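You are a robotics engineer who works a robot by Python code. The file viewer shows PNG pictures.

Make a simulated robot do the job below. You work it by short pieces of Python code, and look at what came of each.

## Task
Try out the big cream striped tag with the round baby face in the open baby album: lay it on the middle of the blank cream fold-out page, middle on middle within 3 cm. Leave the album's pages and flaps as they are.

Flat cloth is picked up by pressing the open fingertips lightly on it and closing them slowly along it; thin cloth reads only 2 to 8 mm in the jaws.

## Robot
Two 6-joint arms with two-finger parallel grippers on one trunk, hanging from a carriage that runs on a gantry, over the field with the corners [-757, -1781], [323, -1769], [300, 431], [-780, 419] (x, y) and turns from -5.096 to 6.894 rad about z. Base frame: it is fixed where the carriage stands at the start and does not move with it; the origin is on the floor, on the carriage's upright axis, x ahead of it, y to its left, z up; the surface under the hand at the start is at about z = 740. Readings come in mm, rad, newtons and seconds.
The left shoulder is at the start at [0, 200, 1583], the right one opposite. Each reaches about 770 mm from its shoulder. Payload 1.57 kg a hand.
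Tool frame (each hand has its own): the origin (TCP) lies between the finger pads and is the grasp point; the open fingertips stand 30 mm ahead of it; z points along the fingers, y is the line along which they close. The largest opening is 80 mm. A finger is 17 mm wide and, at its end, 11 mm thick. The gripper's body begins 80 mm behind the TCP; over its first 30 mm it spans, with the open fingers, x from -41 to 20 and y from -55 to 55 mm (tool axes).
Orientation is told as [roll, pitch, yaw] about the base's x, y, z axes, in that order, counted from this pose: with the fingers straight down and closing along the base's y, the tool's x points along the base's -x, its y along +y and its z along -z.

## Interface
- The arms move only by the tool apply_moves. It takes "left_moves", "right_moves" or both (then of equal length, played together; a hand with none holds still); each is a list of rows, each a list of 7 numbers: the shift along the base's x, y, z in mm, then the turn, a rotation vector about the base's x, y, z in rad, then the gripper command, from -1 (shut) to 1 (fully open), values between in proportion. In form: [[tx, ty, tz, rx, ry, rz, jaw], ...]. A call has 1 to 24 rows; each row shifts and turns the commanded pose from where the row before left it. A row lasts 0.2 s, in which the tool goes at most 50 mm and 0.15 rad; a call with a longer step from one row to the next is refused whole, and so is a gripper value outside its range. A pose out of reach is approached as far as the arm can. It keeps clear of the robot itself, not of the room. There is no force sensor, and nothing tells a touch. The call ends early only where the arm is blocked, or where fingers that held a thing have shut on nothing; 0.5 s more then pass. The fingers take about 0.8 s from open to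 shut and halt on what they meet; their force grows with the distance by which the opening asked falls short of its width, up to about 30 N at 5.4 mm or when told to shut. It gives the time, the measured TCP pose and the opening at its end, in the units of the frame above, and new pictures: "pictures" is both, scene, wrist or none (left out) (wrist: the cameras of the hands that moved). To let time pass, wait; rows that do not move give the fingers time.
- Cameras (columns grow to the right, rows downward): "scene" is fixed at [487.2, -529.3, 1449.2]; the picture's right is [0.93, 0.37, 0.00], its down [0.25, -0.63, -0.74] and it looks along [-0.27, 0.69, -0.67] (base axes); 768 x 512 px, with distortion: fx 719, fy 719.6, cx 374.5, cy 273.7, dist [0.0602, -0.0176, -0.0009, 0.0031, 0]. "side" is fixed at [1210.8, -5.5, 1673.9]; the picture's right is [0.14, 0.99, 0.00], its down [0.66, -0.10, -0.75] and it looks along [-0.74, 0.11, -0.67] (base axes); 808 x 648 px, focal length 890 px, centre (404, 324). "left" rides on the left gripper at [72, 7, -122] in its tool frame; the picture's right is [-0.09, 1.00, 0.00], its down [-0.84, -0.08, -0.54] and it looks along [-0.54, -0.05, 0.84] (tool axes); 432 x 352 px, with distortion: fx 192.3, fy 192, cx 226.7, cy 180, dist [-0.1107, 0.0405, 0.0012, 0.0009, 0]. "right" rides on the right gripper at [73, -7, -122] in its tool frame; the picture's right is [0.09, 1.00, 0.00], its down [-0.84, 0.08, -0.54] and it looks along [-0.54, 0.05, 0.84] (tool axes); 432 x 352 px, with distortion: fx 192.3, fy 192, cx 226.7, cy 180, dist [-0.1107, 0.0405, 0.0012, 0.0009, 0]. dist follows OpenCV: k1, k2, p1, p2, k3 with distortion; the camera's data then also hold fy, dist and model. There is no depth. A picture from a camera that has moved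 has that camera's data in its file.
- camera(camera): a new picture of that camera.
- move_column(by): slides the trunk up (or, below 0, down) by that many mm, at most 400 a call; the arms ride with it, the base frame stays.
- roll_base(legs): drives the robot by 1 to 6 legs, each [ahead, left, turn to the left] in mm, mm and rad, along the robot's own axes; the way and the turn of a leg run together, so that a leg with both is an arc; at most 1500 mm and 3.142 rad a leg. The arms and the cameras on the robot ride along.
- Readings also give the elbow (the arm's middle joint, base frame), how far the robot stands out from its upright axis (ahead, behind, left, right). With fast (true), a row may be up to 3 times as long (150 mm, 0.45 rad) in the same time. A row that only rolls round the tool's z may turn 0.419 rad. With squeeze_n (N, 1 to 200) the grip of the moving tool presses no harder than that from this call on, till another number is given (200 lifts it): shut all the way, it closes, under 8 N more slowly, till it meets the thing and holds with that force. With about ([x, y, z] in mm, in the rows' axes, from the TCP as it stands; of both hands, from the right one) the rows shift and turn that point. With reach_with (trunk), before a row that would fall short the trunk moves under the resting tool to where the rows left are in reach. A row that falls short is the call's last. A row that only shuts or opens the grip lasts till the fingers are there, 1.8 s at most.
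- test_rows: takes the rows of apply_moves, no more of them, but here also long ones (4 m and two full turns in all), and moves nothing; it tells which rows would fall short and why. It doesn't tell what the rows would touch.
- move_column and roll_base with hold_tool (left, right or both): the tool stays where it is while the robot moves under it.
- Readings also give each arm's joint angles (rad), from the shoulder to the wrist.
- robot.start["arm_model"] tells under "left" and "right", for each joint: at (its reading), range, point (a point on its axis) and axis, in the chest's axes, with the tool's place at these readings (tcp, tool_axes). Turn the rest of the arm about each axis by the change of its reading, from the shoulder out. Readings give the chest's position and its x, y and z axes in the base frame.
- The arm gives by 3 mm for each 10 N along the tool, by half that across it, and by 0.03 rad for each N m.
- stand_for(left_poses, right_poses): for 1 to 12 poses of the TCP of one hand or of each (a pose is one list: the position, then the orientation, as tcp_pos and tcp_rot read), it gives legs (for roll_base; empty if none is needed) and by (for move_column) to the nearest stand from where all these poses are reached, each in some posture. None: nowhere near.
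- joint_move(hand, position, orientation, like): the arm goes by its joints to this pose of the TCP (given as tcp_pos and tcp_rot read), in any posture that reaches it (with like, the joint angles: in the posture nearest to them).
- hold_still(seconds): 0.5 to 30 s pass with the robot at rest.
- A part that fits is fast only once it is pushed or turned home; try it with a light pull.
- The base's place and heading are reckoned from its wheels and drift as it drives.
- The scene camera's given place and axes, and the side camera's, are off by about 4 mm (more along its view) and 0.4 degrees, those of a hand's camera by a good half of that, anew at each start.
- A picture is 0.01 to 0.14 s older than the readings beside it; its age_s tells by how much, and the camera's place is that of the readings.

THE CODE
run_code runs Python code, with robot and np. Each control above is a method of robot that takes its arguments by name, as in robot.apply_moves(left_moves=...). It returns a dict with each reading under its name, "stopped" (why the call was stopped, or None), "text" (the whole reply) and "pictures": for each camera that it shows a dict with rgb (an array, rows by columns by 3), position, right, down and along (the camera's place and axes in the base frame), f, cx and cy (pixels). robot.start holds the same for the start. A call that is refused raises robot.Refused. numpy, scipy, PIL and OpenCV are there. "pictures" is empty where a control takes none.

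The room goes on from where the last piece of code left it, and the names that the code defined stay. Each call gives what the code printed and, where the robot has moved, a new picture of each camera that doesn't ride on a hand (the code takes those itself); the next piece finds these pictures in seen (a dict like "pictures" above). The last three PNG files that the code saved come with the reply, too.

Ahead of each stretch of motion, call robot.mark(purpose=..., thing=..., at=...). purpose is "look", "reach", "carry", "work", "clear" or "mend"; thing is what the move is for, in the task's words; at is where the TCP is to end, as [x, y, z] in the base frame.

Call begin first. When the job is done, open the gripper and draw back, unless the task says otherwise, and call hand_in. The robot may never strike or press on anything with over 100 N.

Request:
begin()

```text
The code runs in /workdir/runs/start0.
time: 0.0
left_tcp_pos: [322.2, 231.6, 927.0]
left_tcp_rot: [0.0, -0.001, -0.001]
left_gripper_width: 79.9
left_joint angles: [0.099, 0.456, 0.0, 0.429, 0.0, -0.885, -0.099]
left_elbow: [161.3, 215.5, 1324.6]
right_tcp_pos: [272.6, -42.4, 924.4]
right_tcp_rot: [0.0, 0.0, 0.0]
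right_gripper_width: 79.9
right_joint angles: [-0.525, 0.37, 0.0, 0.59, 0.0, -0.96, 0.525]
right_elbow: [122.8, -130.0, 1314.4]
trunk travel left (down, up): [-582.0, 54.0]
robot x, y, heading: [-0.2, 2.6, -0.001]
stands out: [365.0, 94.0, 287.0, 286.0]
chest position: [-0.2, -0.2, 1583.4]
chest axes: [[1.0, 0.0, 0.0], [0.0, 1.0, 0.0], [0.0, 0.0, 1.0]]
at 0 s; pictures: scene, side
```

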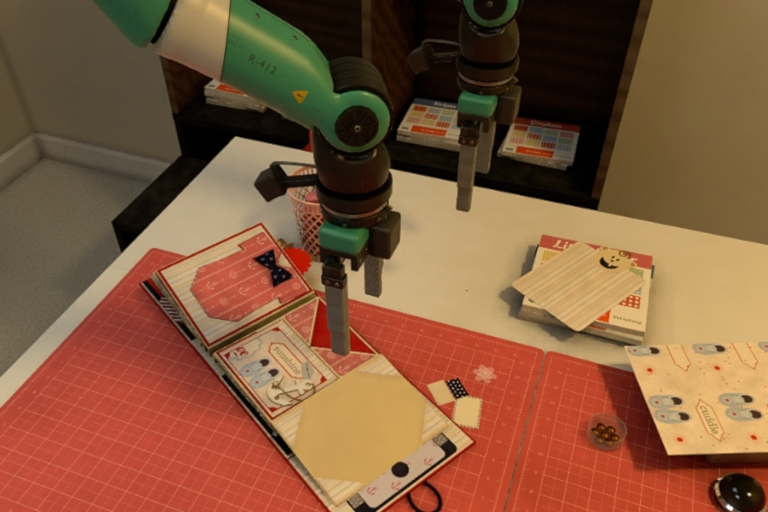

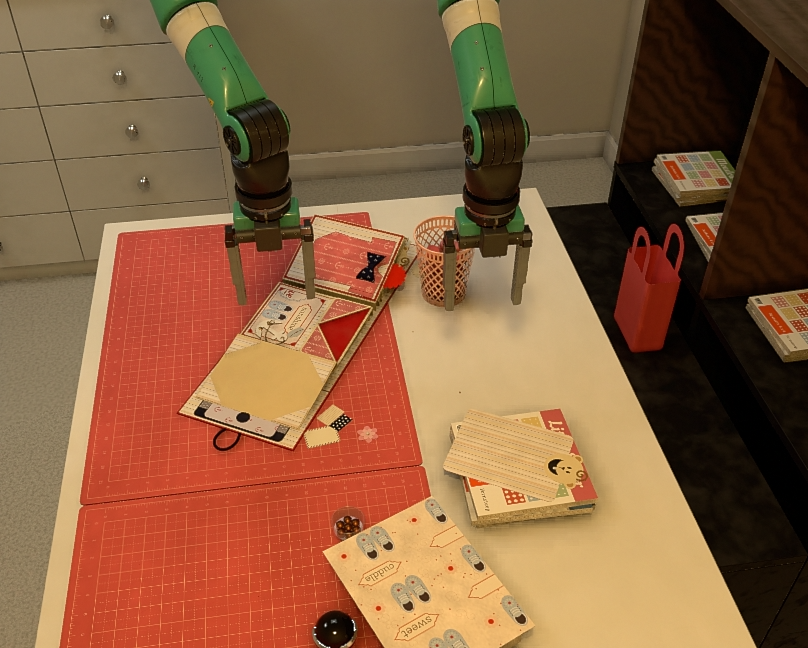

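```python
from PIL import Image
import cv2
print(robot.start.keys())
P={}
for c in ['scene','side','left','right']:
    r=robot.camera(camera=c)
    P[c]=r['pictures'][c]
    print(c,{k:v for k,v in P[c].items() if k!='rgb'})
def crop(c,box,s,name,P=P):
    im=Image.fromarray(P[c]['rgb']).crop(box)
    im=im.resize((im.width*s,im.height*s),Image.BICUBIC); im.save(name)
crop('scene',(490,210,690,370),5,'a.png')
crop('side',(420,385,620,545),5,'b.png')
im=Image.fromarray(np.hstack([P['left']['rgb'],P['right']['rgb']])); im=im.resize((im.width*2,im.height*2),Image.BICUBIC); im.save('c.png')
print(robot.start['arm_model'])
```

```text
dict_keys(['stopped', 'text', 'time', 'left_tcp_pos', 'left_tcp_rot', 'left_gripper_width', 'left_joint angles', 'left_elbow', 'right_tcp_pos', 'right_tcp_rot', 'right_gripper_width', 'right_joint angles', 'right_elbow', 'trunk travel left (down, up)', 'robot x, y, heading', 'stands out', 'chest position', 'chest axes', 'pictures', 'arm_model'])
scene {'position': array([ 487.2, -529.3, 1449.2]), 'right': array([0.9303, 0.3669, 0.    ]), 'down': array([ 0.2476, -0.6278, -0.738 ]), 'along': array([-0.2708,  0.6865, -0.6748]), 'f': 719.0, 'cx': 374.5, 'cy': 273.7, 'fy': 719.6, 'dist': array([ 0.0602, -0.0176, -0.0009,  0.0031,  0.    ]), 'model': 'radial', 'age_s': 0.1}
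side {'position': array([1210.8,   -5.5, 1673.9]), 'right': array([0.143 , 0.9897, 0.    ]), 'down': array([ 0.6597, -0.0953, -0.7454]), 'along': array([-0.7378,  0.1066, -0.6666]), 'f': 890.2, 'cx': 404.0, 'cy': 324.0, 'age_s': 0.104}
left {'position': array([ 248.5,  237.8, 1046.6]), 'right': array([ 9.210e-02,  9.957e-01, -7.000e-04]), 'down': array([ 0.8378, -0.077 ,  0.5406]), 'along': array([ 0.5382, -0.0503, -0.8413]), 'f': 192.3, 'cx': 226.7, 'cy': 180.0, 'fy': 192.0, 'dist': array([-0.1107,  0.0405,  0.0012,  0.0009,  0.    ]), 'model': 'radial', 'age_s': 0.118}
right {'position': array([ 199.7,  -49.2, 1047. ]), 'right': array([-9.210e-02,  9.958e-01,  1.000e-04]), 'down': array([0.8362, 0.0773, 0.543 ]), 'along': array([ 0.5406,  0.0501, -0.8397]), 'f': 192.3, 'cx': 226.7, 'cy': 180.0, 'fy': 192.0, 'dist': array([-0.1107,  0.0405,  0.0012,  0.0009,  0.    ]), 'model': 'radial', 'age_s': 0.096}
{'left': {'at': [0.10018, 0.45501, 0.0, 0.42953, 0.0, -0.88453, -0.10036], 'range': [[-1.8675, 1.8675], [-1.15192, 2.16421], [0.0, 0.0], [0.03491, 2.56563], [-2.86234, 2.86234], [-0.95993, 2.00713], [-3.00197, 3.00197]], 'point': [[0.0, 199.6, 95.2], [0.0, 199.6, 0.0], [39.7, 203.6, -81.6], [162.3, 215.9, -257.4], [199.2, 219.6, -330.9], [322.2, 232.0, -432.2], [322.2, 232.0, -502.2]], 'axis': [[0.0, 0.0, 1.0], [0.1001, -0.995, 0.0], [0.0, 0.0, 0.0], [0.1001, -0.995, 0.0], [-0.7697, -0.0774, 0.6337], [0.1001, -0.995, 0.0], [0.0, 0.0, 1.0]], 'slides': [False, False, False, False, False, False, False], 'tcp': [322.2, 232.0, -657.2], 'tool_axes': [[-1.0, 0.0001, 0.0], [0.0001, 1.0, 0.0], [0.0, 0.0, -1.0]]}, 'right': {'at': [-0.52552, 0.37001, 0.0, 0.5901, -0.00017, -0.95976, 0.52587], 'range': [[-1.8675, 1.8675], [-1.15192, 2.16421], [0.0, 0.0], [0.03491, 2.56563], [-2.86234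, 2.86234], [-0.95993, 2.00713], [-3.00197, 3.00197]], 'point': [[0.0, -199.6, 95.2], [0.0, -199.6, 0.0], [28.4, -183.1, -84.7], [121.7, -129.0, -270.3], [158.5, -107.7, -340.8], [271.8, -42.0, -432.5], [271.8, -42.0, -502.5]], 'axis': [[0.0, 0.0, -1.0], [0.5017, -0.8651, 0.0], [0.0, 0.0, 0.0], [0.5017, -0.8651, 0.0], [0.7087, 0.411, -0.5734], [0.5018, -0.865, 0.0002], [0.0004, 0.0, -1.0]], 'slides': [False, False, False, False, False, False, False], 'tcp': [271.9, -42.0, -657.5], 'tool_axes': [[-1.0, 0.0002, -0.0004], [0.0002, 1.0, 0.0], [0.0004, 0.0, -1.0]]}}
at 0 s; pictures: a.png, b.png, c.png
```

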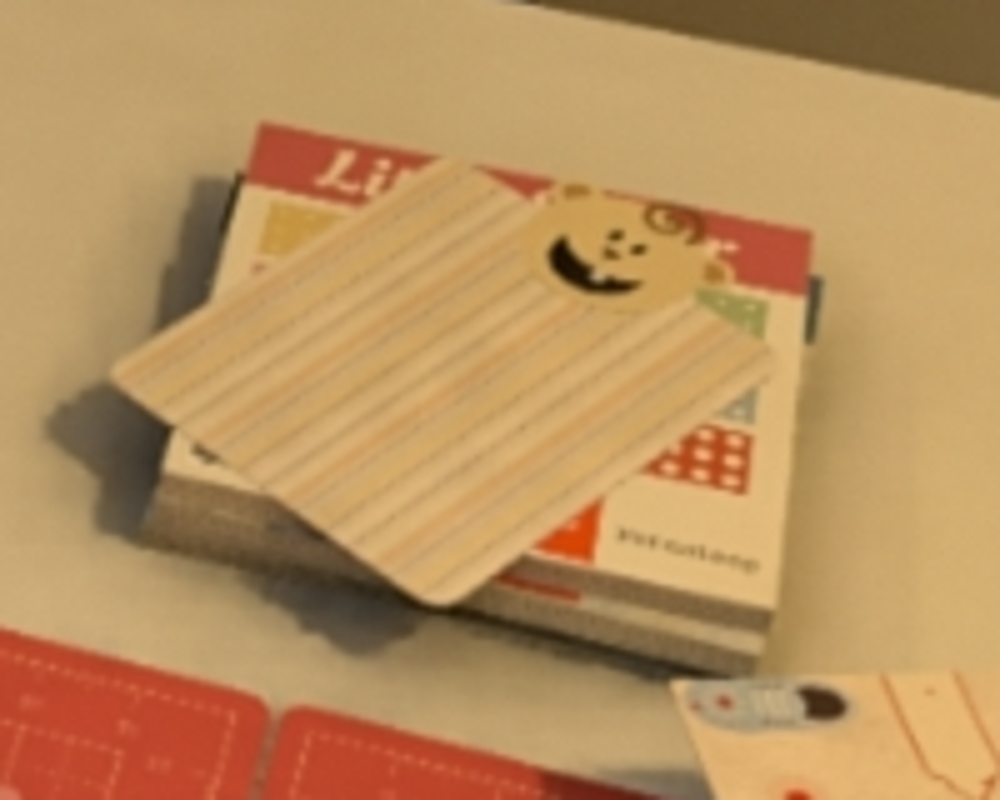

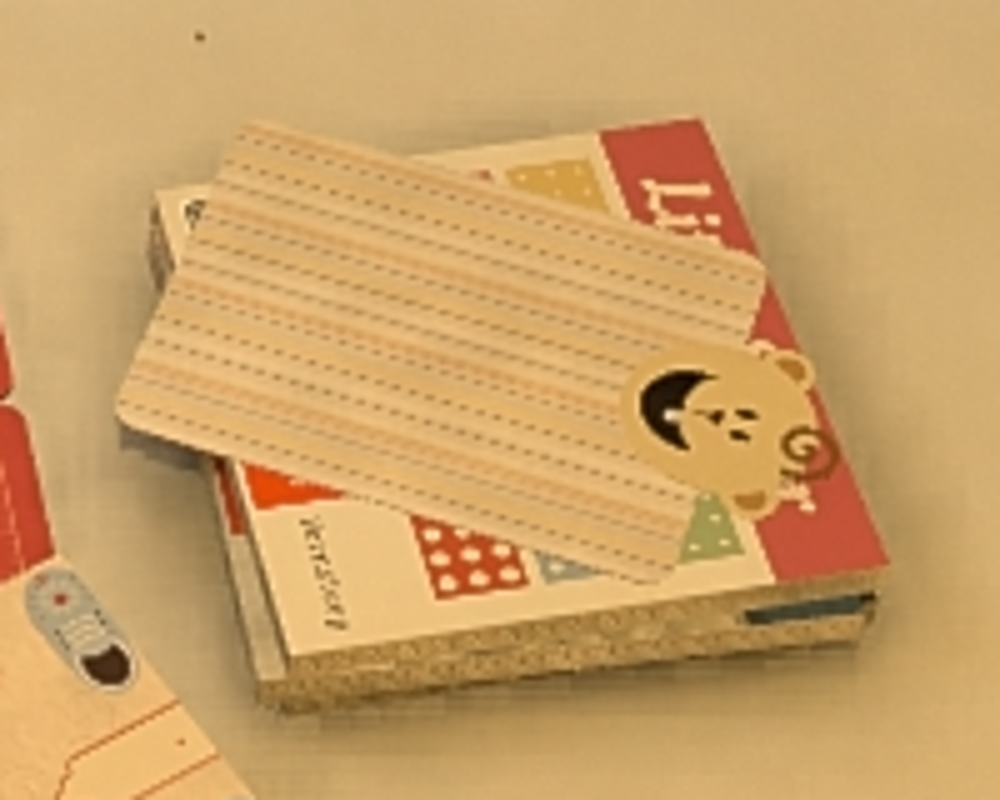

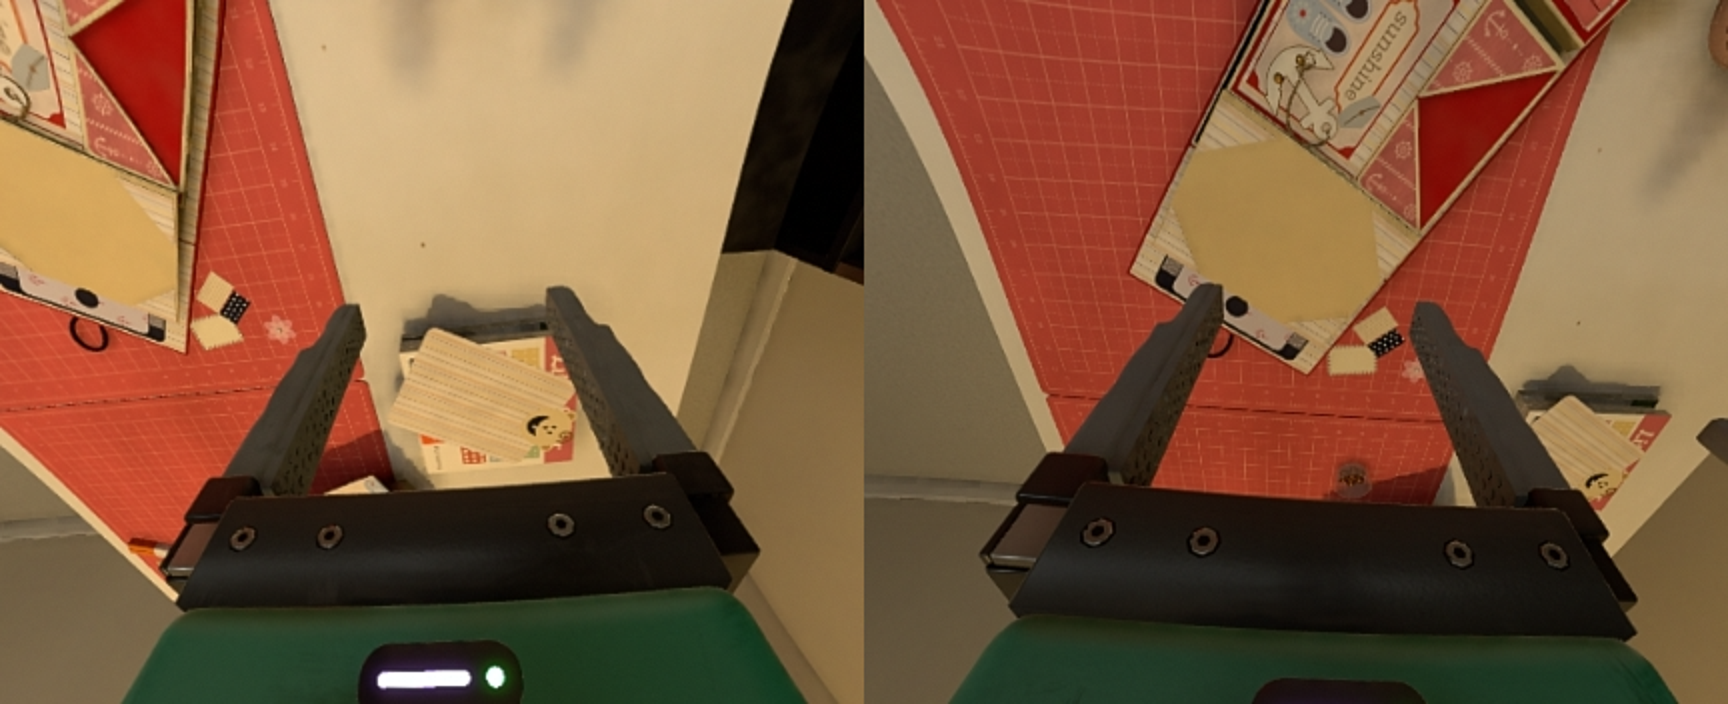

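```python
def ray(p,uv):
    K=np.array([[p['f'],0,p['cx']],[0,p.get('fy',p['f']),p['cy']],[0,0,1.]])
    d=np.array(p.get('dist',np.zeros(5)),float)
    xy=cv2.undistortPointsIter(np.array([[uv]],float),K,d,None,None,(3,100,1e-9))[0,0]
    v=p['right']*xy[0]+p['down']*xy[1]+p['along']
    return np.array(p['position'],float),v/np.linalg.norm(v)
def tri(obs):
    A=np.zeros((3,3));b=np.zeros(3);R=[]
    for p,uv in obs:
        o,v=ray(p,uv);M=np.eye(3)-np.outer(v,v);A+=M;b+=M@o;R.append((o,M))
    X=np.linalg.solve(A,b)
    return X,[round(float(np.linalg.norm(M@(X-o))),1) for o,M in R]
def onz(p,uv,z):
    o,v=ray(p,uv);return o+v*(z-o[2])/v[2]
def proj(p,X):
    X=np.atleast_2d(np.array(X,float))-p['position']
    C=np.stack([X@p['right'],X@p['down'],X@p['along']],1)
    K=np.array([[p['f'],0,p['cx']],[0,p.get('fy',p['f']),p['cy']],[0,0,1.]])
    return cv2.projectPoints(C,np.zeros(3),np.zeros(3),K,np.array(p.get('dist',np.zeros(5)),float))[0][:,0]
def un(o,s,uv): return (o[0]+(uv[0]+.5)/s-.5,o[1]+(uv[1]+.5)/s-.5)
np.set_printoptions(precision=1,suppress=True)
sc={'A':(105,372),'B':(435,614),'C':(780,355),'D':(452,153),'k1':(260,122),'k2':(812,232),'k3':(775,610),'k4':(163,472),'eye':(617,237)}
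sd={'A':(245,117),'B':(110,420),'C':(668,589),'D':(772,260),'k1':(702,118),'k2':(890,563),'k3':(290,657),'k4':(157,192),'eye':(745,414)}
lf={'A':(431,325),'B':(387,420),'C':(528,463),'D':(575,376)}
T={}
for k in sc:
    obs=[(P['scene'],un((490,210),5,sc[k])),(P['side'],un((420,385),5,sd[k]))]
    T[k]=tri(obs)[0]
    print(k,*tri(obs))
    if k in lf:
        print('   ',*tri(obs+[(P['left'],un((0,0),2,lf[k]))]))
crop('scene',(250,330,500,512),4,'a.png')
crop('side',(165,310,385,470),5,'b.png')
crop('right',(110,20,330,200),5,'c.png')
```

```text
A [398.2 202.2 775.9] [1.8, 1.8]
    [393.7 205.5 769.8] [4.6, 3.1, 3.5]
B [496.1 147.2 774.3] [1.3, 1.3]
    [492.7 149.9 768.3] [4.3, 2.6, 3.2]
C [566.4 276.1 774. ] [3.0, 3.0]
    [563.8 282.7 767.8] [3.3, 6.5, 4.6]
D [468.8 330.4 775.5] [1.5, 1.5]
    [462.8 333.1 766.6] [8.3, 0.5, 8.0]
k1 [414.4 326.8 773.4] [1.7, 1.7]
k2 [568.2 331.9 775. ] [2.0, 2.0]
k3 [574.9 178.2 775.3] [1.9, 1.9]
k4 [420.7 173.2 773.7] [1.0, 1.0]
eye [518.1 308.9 775.9] [1.9, 1.9]
at 0 s; pictures: a.png, b.png, c.png
```

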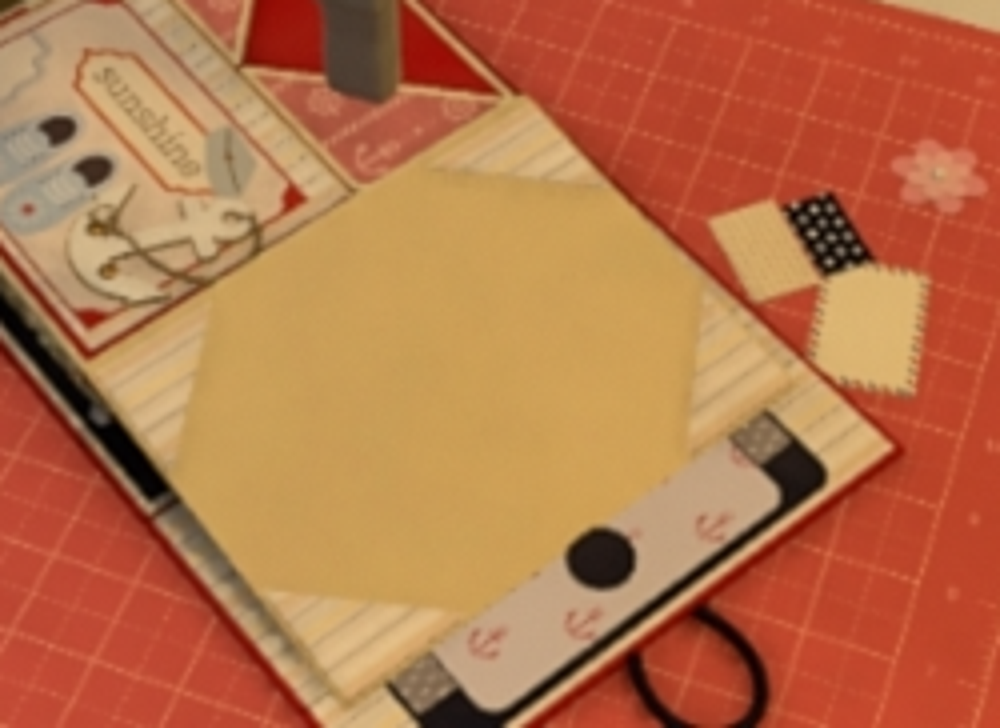

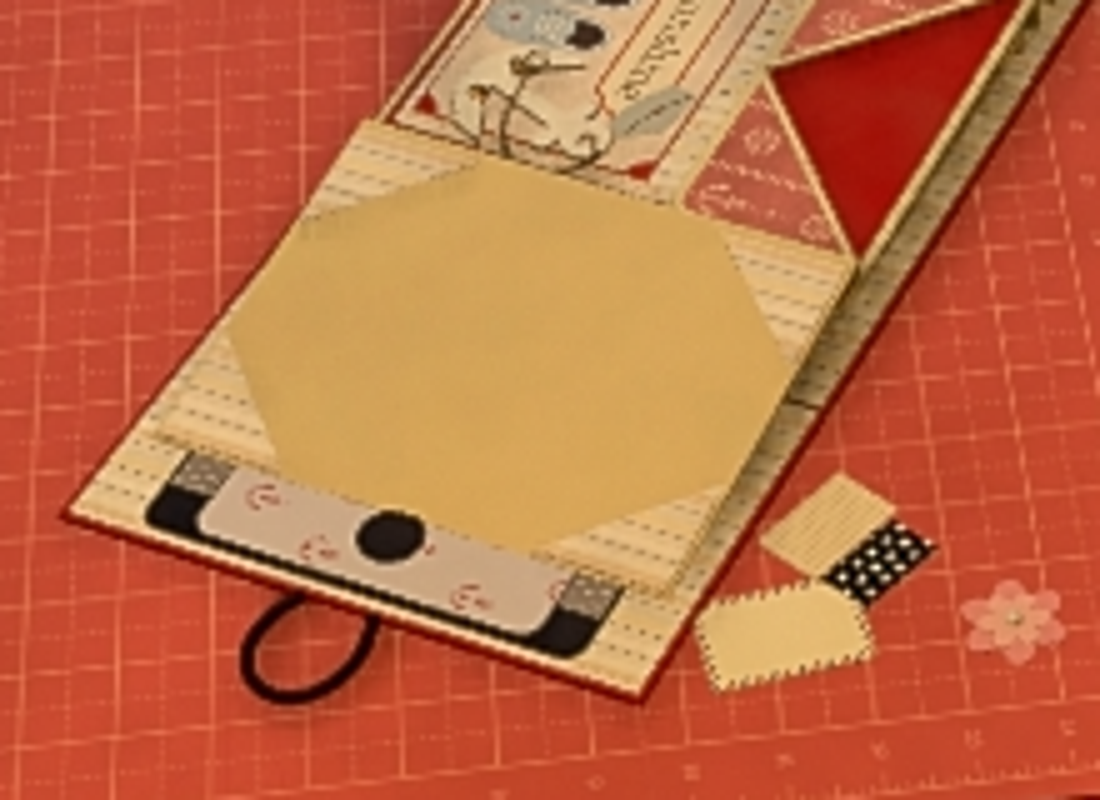

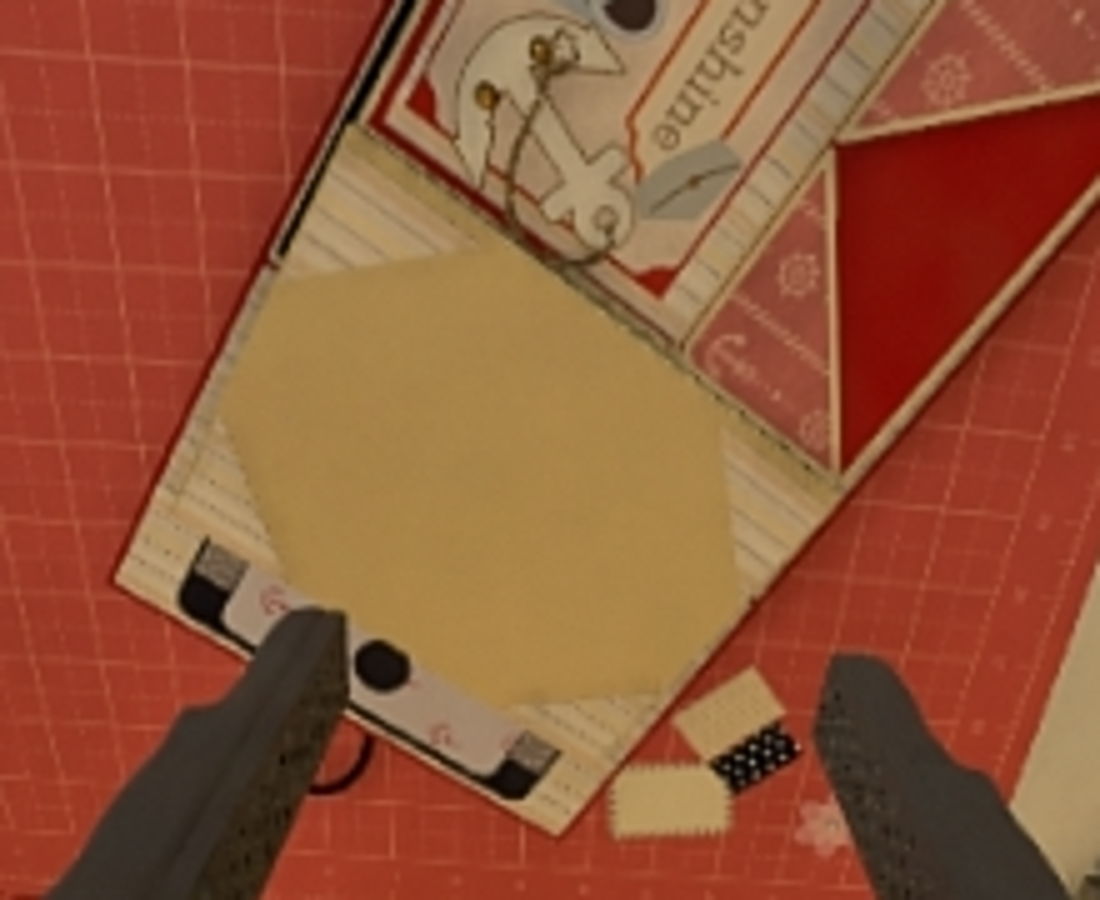

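```python
crop('left',(170,130,310,260),7,'a.png')
crop('left',(0,0,200,200),5,'b.png')
crop('right',(300,150,432,280),7,'c.png')
sc2={'p1':(80,362),'p2':(524,95),'p3':(795,378),'p4':(345,703),'btn':(601,558),'cc':(903,450),'fl':(939,176),'ap':(243,65),'s1':(709,218)}
sd2={'p1':(363,120),'p2':(860,262),'p3':(667,598),'p4':(150,436),'btn':(391,536),'cc':(642,703),'fl':(1016,620),'ap':(770,70),'s1':(841,472)}
rt2={'p1':(350,124),'p2':(843,487),'p3':(615,757),'p4':(166,505),'btn':(383,666),'cc':(559,838),'fl':(829,826),'ap':(836,146),'s1':(752,667)}
for k in sc2:
    obs=[(P['scene'],un((250,330),4,sc2[k])),(P['side'],un((165,310),5,sd2[k])),(P['right'],un((110,20),5,rt2[k]))]
    print(k,*tri(obs[:2]),*tri(obs))
```

```text
p1 [ 193.7 -112.5  768.6] [0.5, 0.5] [ 188.5 -110.7  763.5] [3.2, 2.6, 2.9]
p2 [274.7  30.4 766.4] [0.0, 0.0] [269.2  33.2 760.6] [4.1, 2.6, 3.5]
p3 [383.8 -32.2 753.3] [1.2, 1.2] [378.1 -26.8 744.2] [4.1, 6.5, 5.8]
p4 [ 303.4 -174.6  754.3] [0.5, 0.5] [ 297.2 -173.9  747.1] [5.2, 2.2, 4.3]
btn [ 350.8 -107.6  752.8] [0.0, 0.0] [ 346.8 -106.1  747.1] [3.4, 2.3, 2.7]
cc [418.6 -41.5 750.3] [0.4, 0.4] [415.1 -39.9 744.6] [3.5, 2.2, 2.8]
fl [401.9  61.4 748.3] [0.5, 0.5] [399.2  63.  744.4] [2.6, 1.6, 2.0]
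ap [186.7  10.2 765.9] [0.4, 0.4] [182.1  12.1 762. ] [3.2, 1.6, 2.9]
s1 [340.6  18.5 749.1] [0.4, 0.4] [336.8  20.7 744.1] [3.2, 2.3, 2.6]
at 0 s; pictures: a.png, b.png, c.png
```

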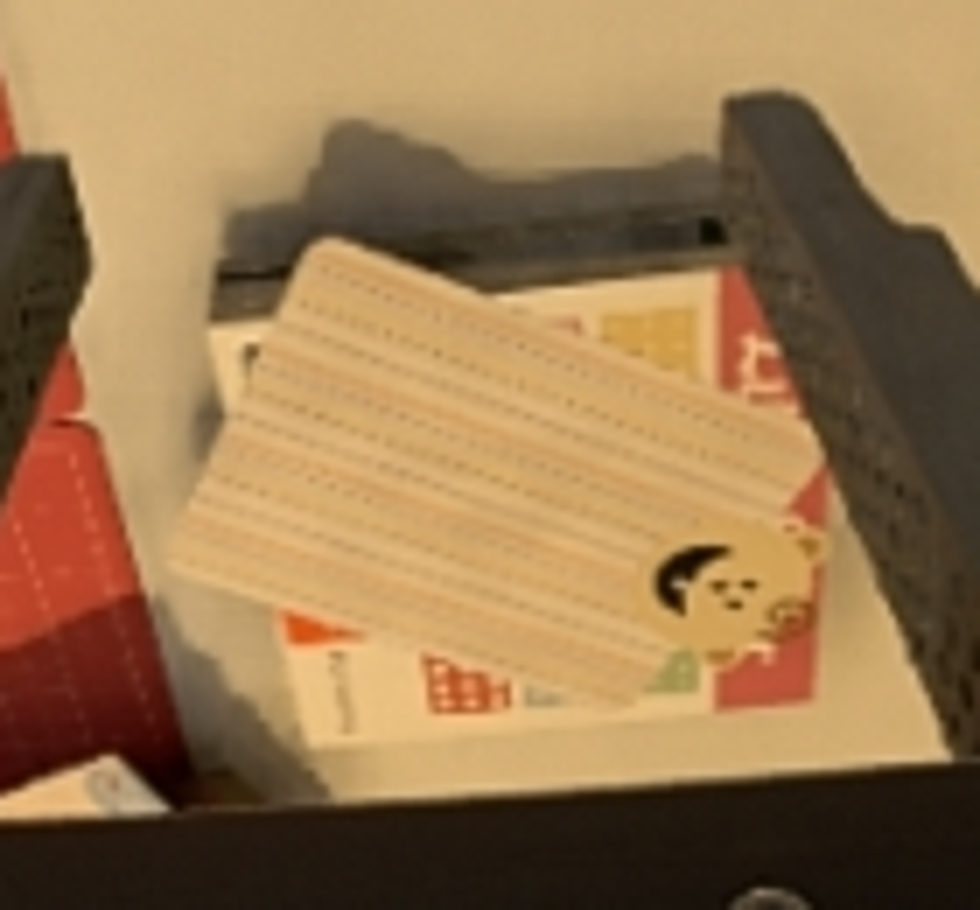

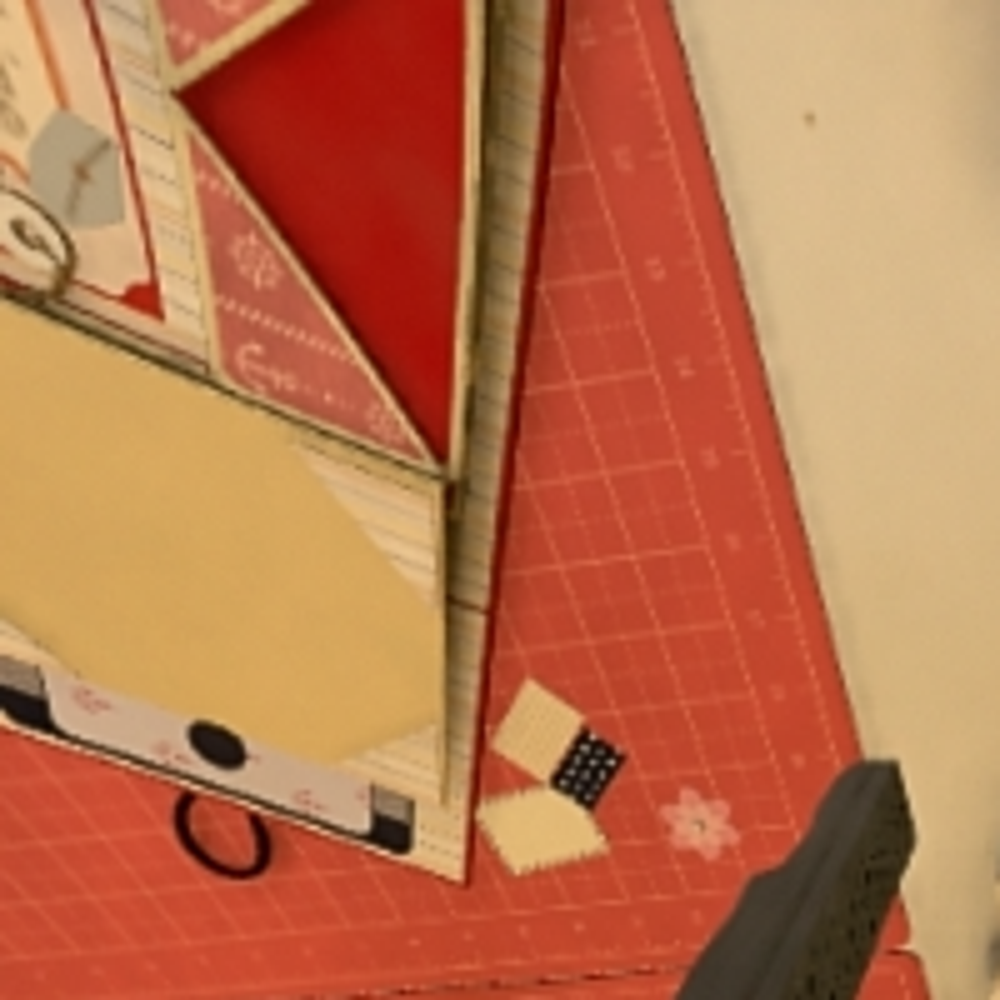

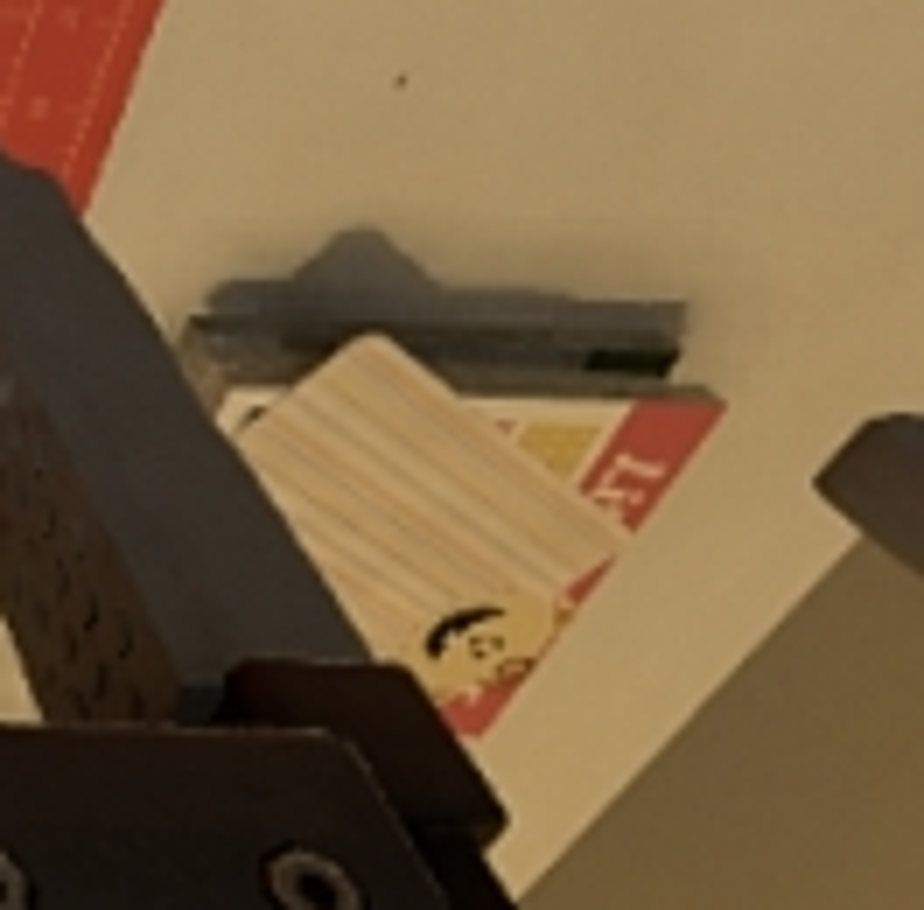

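```python
from scipy.optimize import least_squares
from scipy.spatial.transform import Rotation as Ro
OBS=[]
def add(cam,o,s,d,pic=None):
    for k,uv in d.items(): OBS.append((cam,pic or P[cam],k,un(o,s,uv)))
add('scene',(490,210),5,sc);add('side',(420,385),5,sd);add('side',(420,385),5,{'speck':(199,37)})
add('scene',(250,330),4,sc2);add('side',(165,310),5,sd2);add('right',(110,20),5,{k:v for k,v in rt2.items() if k not in('p3','p4')})
add('left',(170,130),7,{'A':(318,230),'B':(160,563),'C':(632,710),'k1':(739,265),'k2':(815,703),'k3':(311,748),'k4':(211,326),'eye':(749,584)})
add('left',(0,0),5,{'ap':(173,94),'p2':(444,482),'p3':(444,806),'cc':(468,886),'btn':(217,744),'s1':(529,678),'fl':(699,825)})
add('left',(0,0),2,{'speck':(423,245)})
add('right',(300,150),7,{'A':(374,326),'k1':(727,404),'speck':(401,80),'k2':(479,739),'D':(634,538)})
keys=sorted(set(o[2] for o in OBS));cams=['scene','side','left','right']
def adj(p,d):
    q=dict(p);M=np.stack([p['right'],p['down'],p['along']],1)
    q['position']=p['position']+M@d[:3]
    M2=M@Ro.from_rotvec(d[3:]).as_matrix()
    q['right'],q['down'],q['along']=M2.T
    return q
def BA(extra=None):
    keys=sorted(set(o[2] for o in OBS))
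    X0=np.array([tri([(o[1],o[3]) for o in OBS if o[2]==k])[0] for k in keys])
    def res(x):
        D=x[:24].reshape(4,6);X=dict(zip(keys,x[24:].reshape(-1,3)));r=[]
        for c,p,k,uv in OBS: r+=list((proj(adj(p,D[cams.index(c)]),X[k])[0]-uv)/0.5)
        for i in range(4):
            s=1 if i<2 else .55
            r+=list(D[i]/(s*np.array([2.5,2.5,4,.005,.005,.005])))
        if extra: r+=extra(X)
        return np.array(r)
    s=least_squares(res,np.r_[np.zeros(24),X0.ravel()],x_scale='jac',loss='soft_l1',f_scale=2)
    return dict(zip(cams,s.x[:24].reshape(4,6))),dict(zip(keys,s.x[24:].reshape(-1,3))),s
D,X,s=BA()
print(np.sqrt(np.mean(s.fun**2)))
for c in D: print(c,D[c][:3],np.degrees(D[c][3:])*10)
for k in X: print(k,X[k])
```

```text
2.3217651033823463
scene [-2.4  0.9 -0.5] [-0.  -1.1  4.4]
side [ 0.9 -0.3  1.5] [ 0.2  0.4 -1.3]
left [ 0.6  0.6 -1.7] [-0.9  0.5 -0.4]
right [-0.4  0.   2.1] [ 0.6 -0.7 -0.4]
A [392.4 205.9 769. ]
B [491.5 149.4 767.8]
C [562.4 279.2 767.5]
D [464.6 333.3 769.6]
ap [180.3  11.8 760.9]
btn [ 344.3 -106.4  745.4]
cc [412.8 -40.2 743. ]
eye [513.8 312.3 769.3]
fl [396.8  63.  742.2]
k1 [410.7 328.1 769.4]
k2 [564.6 334.9 768.9]
k3 [570.7 180.8 768.2]
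k4 [415.9 175.9 767.6]
p1 [ 186.4 -110.7  762.4]
p2 [267.8  32.7 759.8]
p3 [377.5 -30.5 746. ]
p4 [ 296.2 -173.6  746.9]
s1 [334.5  20.6 742.2]
speck [333.2 204.9 739.1]
at 0 s; pictures: none, as the robot has not moved
```

```python
for i,(c,p,k,uv) in enumerate(OBS):
    e=s.fun[2*i:2*i+2]*.5
    if np.abs(e).max()>0.9: print(c,k,e)
print(robot.start['text'])
crop('scene',(240,0,540,370),3,'a.png')
crop('side',(200,130,560,320),4,'b.png')
```

```text
side k1 [-0.9 -0.2]
right p2 [-0.2  0.9]
left k1 [13.9 -0.5]
time: 0.0
left_tcp_pos: [322.2, 231.6, 927.0]
left_tcp_rot: [0.0, -0.001, -0.001]
left_gripper_width: 79.9
left_joint angles: [0.099, 0.456, 0.0, 0.429, 0.0, -0.885, -0.099]
left_elbow: [161.3, 215.5, 1324.6]
right_tcp_pos: [272.6, -42.4, 924.4]
right_tcp_rot: [0.0, 0.0, 0.0]
right_gripper_width: 79.9
right_joint angles: [-0.525, 0.37, 0.0, 0.59, 0.0, -0.96, 0.525]
right_elbow: [122.8, -130.0, 1314.4]
trunk travel left (down, up): [-582.0, 54.0]
robot x, y, heading: [-0.2, 2.6, -0.001]
stands out: [365.0, 94.0, 287.0, 286.0]
chest position: [-0.2, -0.2, 1583.4]
chest axes: [[1.0, 0.0, 0.0], [0.0, 1.0, 0.0], [0.0, 0.0, 1.0]]
at 0 s; pictures: a.png, b.png
```

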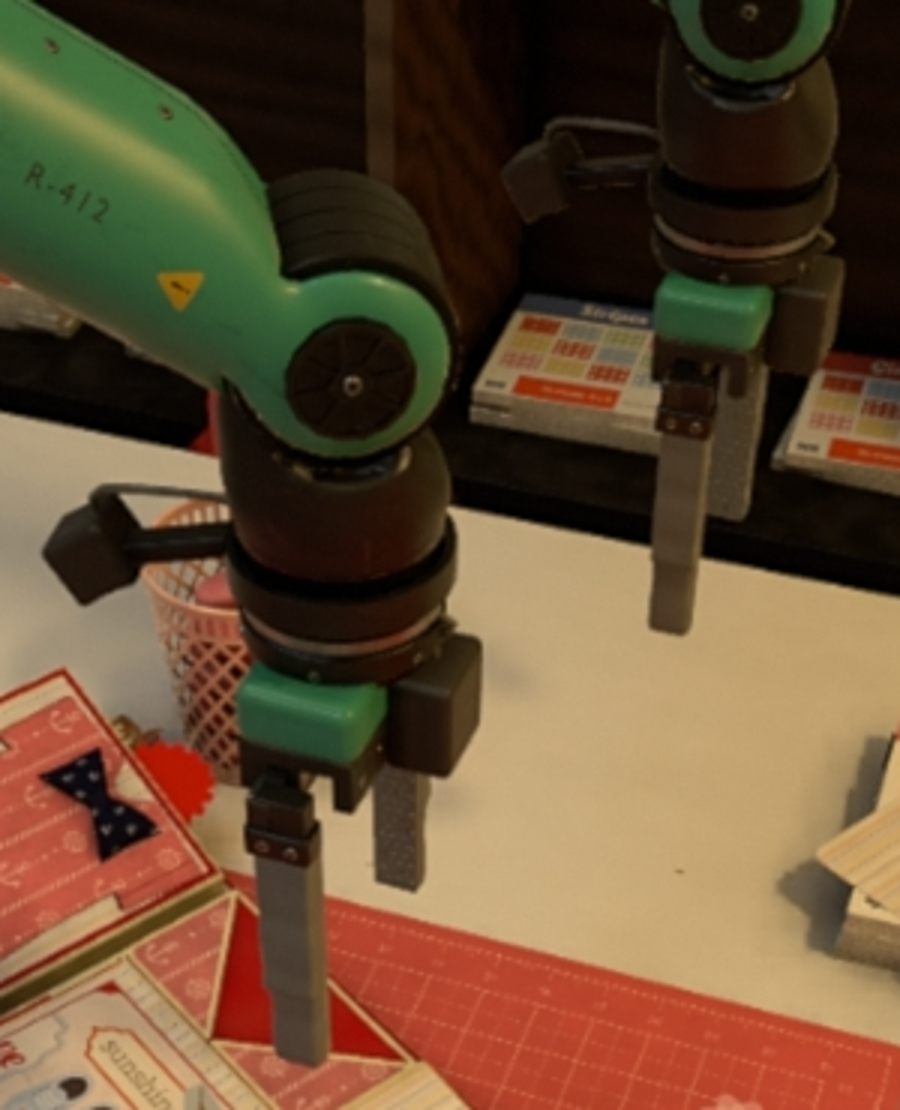

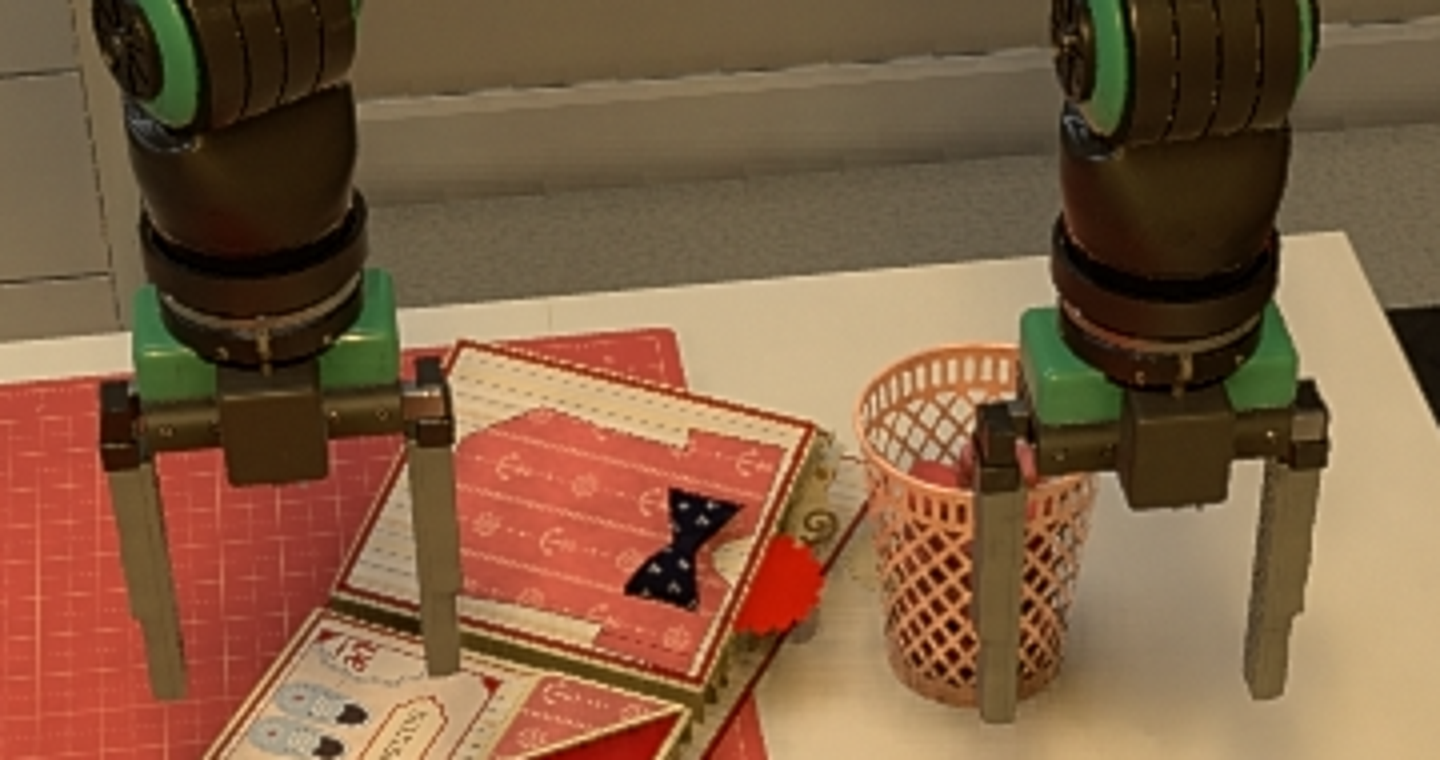

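```python
OBS[:]=[o for o in OBS if not(o[0]=='left' and o[2]=='k1')]
add('scene',(240,0),3,{'speck':(679,871),'L1':(219,873),'L2':(64,669),'M1':(232,889)})
add('side',(200,130),4,{'L1':(700,684),'L2':(817,423),'M1':(692,708)})
D,X,s=BA(lambda X:[(X['speck'][2]-740)/2])
print(np.sqrt(np.mean(s.fun**2)))
for k in X: print(k,X[k])
Q={c:adj(P[c],D[c]) for c in cams}
# basket
for z in (830,840,850,860,870):
    print(z,[onz(Q['side'],un((200,130),4,uv),z) for uv in [(853,420),(980,345),(975,497)]], onz(Q['scene'],un((240,0),3,(141,565)),z),onz(Q['scene'],un((240,0),3,(225,618)),z))
print('basket foot',[onz(Q['side'],un((200,130),4,uv),740) for uv in [(885,650),(1065,650),(965,706)]])
print('bowl',tri([(Q['scene'],(606,433)),(Q['side'],(349,526))]))
print('left page far', onz(Q['side'],un((200,130),4,(459,340)),X['L2'][2]),onz(Q['side'],un((200,130),4,(331,592)),X['L1'][2]))
# check by fingertips
for h in('left','right'):
    t=np.array(robot.start[h+'_tcp_pos'])
    for dy in(-45.5,45.5):
        p=t+[8.5,dy,-30]
        print(h,dy,(proj(Q['side'],p)[0]+.5-[200,130])*4,(proj(Q['scene'],p)[0]+.5-[240,0])*3)
```

```text
0.5317705736971639
A [392.1 205.9 769.5]
B [491.2 149.4 768.2]
C [562.2 279.1 767.8]
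D [464.3 333.5 769.9]
L1 [140.4 104.1 763.2]
L2 [ 32.8 166.2 806.2]
M1 [148.7 100.1 758.9]
ap [180.1  12.  761.4]
btn [ 344.  -106.2  745.9]
cc [412.4 -40.  743.4]
eye [513.5 312.2 769.6]
fl [396.4  63.1 742.7]
k1 [409.8 329.9 768.6]
k2 [564.3 334.9 769.2]
k3 [570.4 180.8 768.5]
k4 [415.7 175.9 768.1]
p1 [ 186.2 -110.5  763. ]
p2 [267.6  32.9 760.3]
p3 [377.2 -30.4 746.5]
p4 [ 295.9 -173.4  747.5]
s1 [334.3  20.8 742.7]
speck [332.8 204.9 739.5]
830 [array([ 64.6, 176.3, 830. ]), array([ 20.4, 235.8, 830. ]), array([121.5, 215.8, 830. ])] [ 46.5 226.3 830. ] [103. 202. 830.]
840 [array([ 78.2, 174.1, 840. ]), array([ 34.5, 233. , 840. ]), array([134.4, 213.2, 840. ])] [ 53.6 214.1 840. ] [109.2 190.1 840. ]
850 [array([ 91.8, 172. , 850. ]), array([ 48.5, 230.1, 850. ]), array([147.2, 210.5, 850. ])] [ 60.7 201.8 850. ] [115.4 178.3 850. ]
860 [array([105.3, 169.8, 860. ]), array([ 62.6, 227.3, 860. ]), array([160.1, 207.9, 860. ])] [ 67.8 189.6 860. ] [121.5 166.4 860. ]
870 [array([118.9, 167.7, 870. ]), array([ 76.7, 224.4, 870. ]), array([173. , 205.3, 870. ])] [ 74.9 177.4 870. ] [127.7 154.6 870. ]
basket foot [array([101.9, 184.7, 740. ]), array([112.2, 257.7, 740. ]), array([141.2, 211. , 740. ])]
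bowl (array([548.7,  23.1, 748.4]), [0.3, 0.3])
left page far [-47.6  24.7 806.2] [ 61.3 -37.6 763.2]
left -45.5 [1004.1  722.6] [692.7 627.2]
left 45.5 [1270.7  697.7] [748.6 511.1]
right -45.5 [173.6 707.5] [ 330.9 1060.8]
right 45.5 [445. 683.] [426.2 886.6]
at 0 s; pictures: none, as the robot has not moved
```

```python
np.set_printoptions(precision=2,suppress=True)
AM=robot.start['arm_model']
R0=np.diag([-1.,1,-1])
def fk(h,q,full=False):
    m=AM[h];R=np.eye(3);t=np.zeros(3);pts=[]
    for i in range(7):
        p=np.array(m['point'][i]);pts.append(R@p+t)
        a=np.array(m['axis'][i])
        if np.linalg.norm(a)<.5: continue
        Ri=Ro.from_rotvec(a/np.linalg.norm(a)*(q[i]-m['at'][i])).as_matrix()
        t=R@(p-Ri@p)+t;R=R@Ri
    o=(R@np.array(m['tcp'])+t,R@np.array(m['tool_axes']).T)
    return o+(np.array(pts),) if full else o
idx=[0,1,3,4,5,6]
def ik(h,p,R,q0):
    rg=np.array(AM[h]['range'])[idx]
    def f(x):
        q=np.zeros(7);q[idx]=x;pp,RR=fk(h,q)
        return np.r_[pp-p,300*Ro.from_matrix(RR@R.T).as_rotvec()]
    s=least_squares(f,np.clip(np.array(q0)[idx],rg[:,0]+1e-3,rg[:,1]-1e-3),bounds=(rg[:,0],rg[:,1]))
    q=np.zeros(7);q[idx]=s.x
    return q,np.linalg.norm(s.fun)
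def Rside(yaw,pitch,sg=1):
    y,p=np.radians([yaw,pitch])
    z=np.array([np.cos(y)*np.cos(p),np.sin(y)*np.cos(p),-np.sin(p)])
    x=sg*np.array([np.sin(y),-np.cos(y),0])
    return np.stack([x,np.cross(z,x),z],1)
def rpy2R(r): return Ro.from_euler('xyz',r).as_matrix()@R0
def R2rpy(R): return Ro.from_matrix(R@R0.T).as_euler('xyz')
rim=np.array([[107+52*np.cos(a),221+52*np.sin(a),857] for a in np.linspace(0,6.28,60)])
def segd(a,b,Pn):
    t=np.clip((Pn-a)@(b-a)/((b-a)@(b-a)),0,1);return np.linalg.norm(Pn-a-t[:,None]*(b-a),axis=1).min()
for yaw in(22,25,28):
  for sg in(1,-1):
    for cz in(1323,1313):
        R=Rside(yaw,15,sg);ch=np.array([0,0,cz])
        for back in(0,35):
            tip=np.array([407,211,767.])-back*np.array([np.cos(np.radians(yaw)),np.sin(np.radians(yaw)),0])
            best=min([ik('left',tip-30*R[:,2]-ch,R,[-.5,.2,0,.6,a,.9,b]) for a in(-1.2,1.2) for b in(-2,0,2)],key=lambda t:t[1])
            pts=fk('left',best[0],True)[2]+ch
            print(yaw,sg,cz,back,best[0],round(best[1],1),'basket',round(segd(pts[4],pts[5],rim)),round(segd(pts[5],tip,rim)))
```

```text
22 1 1323 0 [-0.42  0.07  0.    0.72  1.18  0.86  0.83] 0.0 basket 43 77
22 1 1323 35 [-0.57 -0.02  0.    0.83  1.32  0.95  0.76] 0.0 basket 43 74
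22 1 1313 0 [-0.43  0.02  0.    0.85 -1.9  -0.83 -2.41] 0.0 basket 38 77
22 1 1313 35 [-0.57 -0.06  0.    0.94  1.38  0.93  0.67] 0.0 basket 40 74
22 -1 1323 0 [-0.42  0.07  0.    0.72  1.18  0.86 -2.31] 0.0 basket 43 77
22 -1 1323 35 [-0.57 -0.02  0.    0.83  1.32  0.95 -2.38] 0.0 basket 43 74
22 -1 1313 0 [-0.42  0.02  0.    0.85  1.25  0.83 -2.42] 0.0 basket 38 77
22 -1 1313 35 [-0.57 -0.06  0.    0.94  1.38  0.93 -2.47] 0.0 basket 40 74
25 1 1323 0 [-0.47  0.11  0.    0.65  1.25  0.93  0.82] 0.0 basket 53 89
25 1 1323 35 [-0.62  0.03  0.    0.77  1.39  1.02  0.75] 0.0 basket 54 88
25 1 1313 0 [-0.47  0.06  0.    0.8   1.32  0.9   0.71] 0.0 basket 47 89
25 1 1313 35 [-0.62 -0.02  0.    0.89  1.44  1.01  0.66] 0.0 basket 50 88
25 -1 1323 0 [-0.47  0.11  0.    0.65  1.25  0.93 -2.32] 0.0 basket 53 89
25 -1 1323 35 [-0.62  0.03  0.    0.77  1.39  1.02 -2.39] 0.0 basket 54 88
25 -1 1313 0 [-0.47  0.06  0.    0.8   1.32  0.9  -2.43] 0.0 basket 47 89
25 -1 1313 35 [-0.62 -0.02  0.    0.89  1.44  1.01 -2.48] 0.0 basket 50 88
28 1 1323 0 [-0.5   0.17  0.    0.57  1.31  0.99  0.84] 0.0 basket 65 101
28 1 1323 35 [-0.65  0.08  0.    0.7   1.45  1.08  0.76] 0.0 basket 65 102
28 1 1313 0 [-0.5   0.1   0.    0.74  1.37  0.97  0.72] 0.0 basket 57 101
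28 1 1313 35 [-0.65  0.03  0.    0.83  1.5   1.08  0.67] 0.0 basket 60 102
28 -1 1323 0 [-0.5   0.17  0.    0.57  1.31  0.99 -2.3 ] 0.0 basket 65 101
28 -1 1323 35 [-0.65  0.08  0.    0.7   1.45  1.08 -2.38] 0.0 basket 65 102
28 -1 1313 0 [-0.5   0.1   0.    0.74  1.37  0.97 -2.43] 0.0 basket 57 101
28 -1 1313 35 [-0.65  0.03  0.    0.83  1.5   1.08 -2.47] 0.0 basket 60 102
at 0 s; pictures: none, as the robot has not moved
```

```python
YAW=27
fw=np.array([np.cos(np.radians(YAW)),np.sin(np.radians(YAW)),0])
Rg=Rside(YAW,15)
tagc=np.mean([X[k] for k in 'ABCD'],0);pagec=np.mean([X[k] for k in('p1','p2','p3','p4')],0)
print(tagc,pagec)
tip0=np.array([407,211.5,767.])
ch=np.array([-70,-140,1283.])
q=[0,.1,0,.8,.5,.5,1.2]
ok=True
for name,tip,R in [('pre',tip0-45*fw+[0,0,12],Rg),('grasp',tip0,Rg),('lift',tip0+[0,-20,60],Rg),('mid',tip0+[-100,-160,70],Rg),('place',tip0+[-198,-316,8],Rg),('rel',tip0+[-220,-328,12],Rside(YAW,38)),('away',tip0+[-250,-345,70],Rside(YAW,40))]:
    q,e=ik('left',tip-30*R[:,2]-ch,R,q);pts=fk('left',q,True)[2]+ch
    print(name,q,round(e,1),round(segd(pts[4],pts[5],rim)),round(segd(pts[5],tip,rim)),pts[3],pts[5]);ok&=e<1
qr=np.array([.15,.2,0,1.6,0,-.85,.526])
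print(fk('right',qr,True)[0]+ch,fk('right',qr,True)[2]+ch)
if ok:
    robot.mark(purpose='reach',thing='big cream striped tag',at=list(tip0-30*Rg[:,2]))
    r=robot.roll_base(legs=[[-70,-140,0]]);print(r['text'])
```

```text
[477.43 241.98 768.84] [281.74 -70.35 754.31]
pre [ 0.09 -0.04  0.    1.15  1.14  0.41  0.57] 0.0 93 95 [-47.73  61.59 979.09] [147.44  79.25 845.  ]
grasp [0.15 0.16 0.   0.83 0.81 0.43 0.89] 0.0 81 97 [ 11.11  72.21 989.53] [187.54  99.68 833.  ]
lift [ 0.08  0.01  0.    1.32  1.68  0.38 -0.02] 0.0 108 116 [-32.5   62.51 980.6 ] [187.54  79.68 893.  ]
mid [-0.65 -0.2   0.    1.58  1.77  1.09  0.08] 0.0 198 190 [-91.36  75.81 979.45] [ 87.54 -60.32 903.  ]
place [-1.36  0.23  0.    0.77  1.93  1.64  0.62] 0.0 295 301 [-48.41 -40.47 995.98] [ -10.46 -216.32  841.  ]
rel [-1.29  0.04  0.    1.48  2.25  1.69  0.16] 0.0 273 305 [-57.29  15.96 981.68] [   7.96 -207.73  935.99]
away [-1.38  0.05  0.    1.73  2.24  1.93  0.01] 0.0 297 307 [-60.78  10.47 982.4 ] [ -17.05 -222.18 1000.91]
[ 436.78 -416.23  882.82] [[ -70.   -339.6  1378.2 ]
 [ -70.   -339.6  1283.  ]
 [ -52.16 -342.27 1193.96]
 [  21.89 -353.47  992.79]
 [ 101.86 -365.59  977.39]
 [ 255.81 -388.86 1013.69]
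 [ 312.1  -397.36  972.95]]
time: 1.6
left_tcp_pos: [251.6, 91.6, 926.2]
left_tcp_rot: [0.0, -0.001, -0.003]
left_gripper_width: 79.9
left_joint angles: [0.099, 0.456, 0.0, 0.429, 0.0, -0.885, -0.099]
left_elbow: [94.1, 73.3, 1325.3]
right_tcp_pos: [201.2, -182.3, 925.8]
right_tcp_rot: [0.0, 0.0, -0.002]
right_gripper_width: 79.9
right_joint angles: [-0.525, 0.37, 0.0, 0.59, 0.0, -0.96, 0.525]
right_elbow: [50.1, -268.1, 1311.3]
trunk travel left (down, up): [-582.0, 54.0]
robot x, y, heading: [-69.7, -140.1, 0.0]
stands out: [365.0, 94.0, 287.0, 286.0]
chest position: [-71.9, -140.2, 1581.9]
chest axes: [[1.0, -0.0014, 0.0], [0.0014, 1.0, 0.0], [0.0, 0.0, 1.0]]
at 2 s; pictures: scene, side
```

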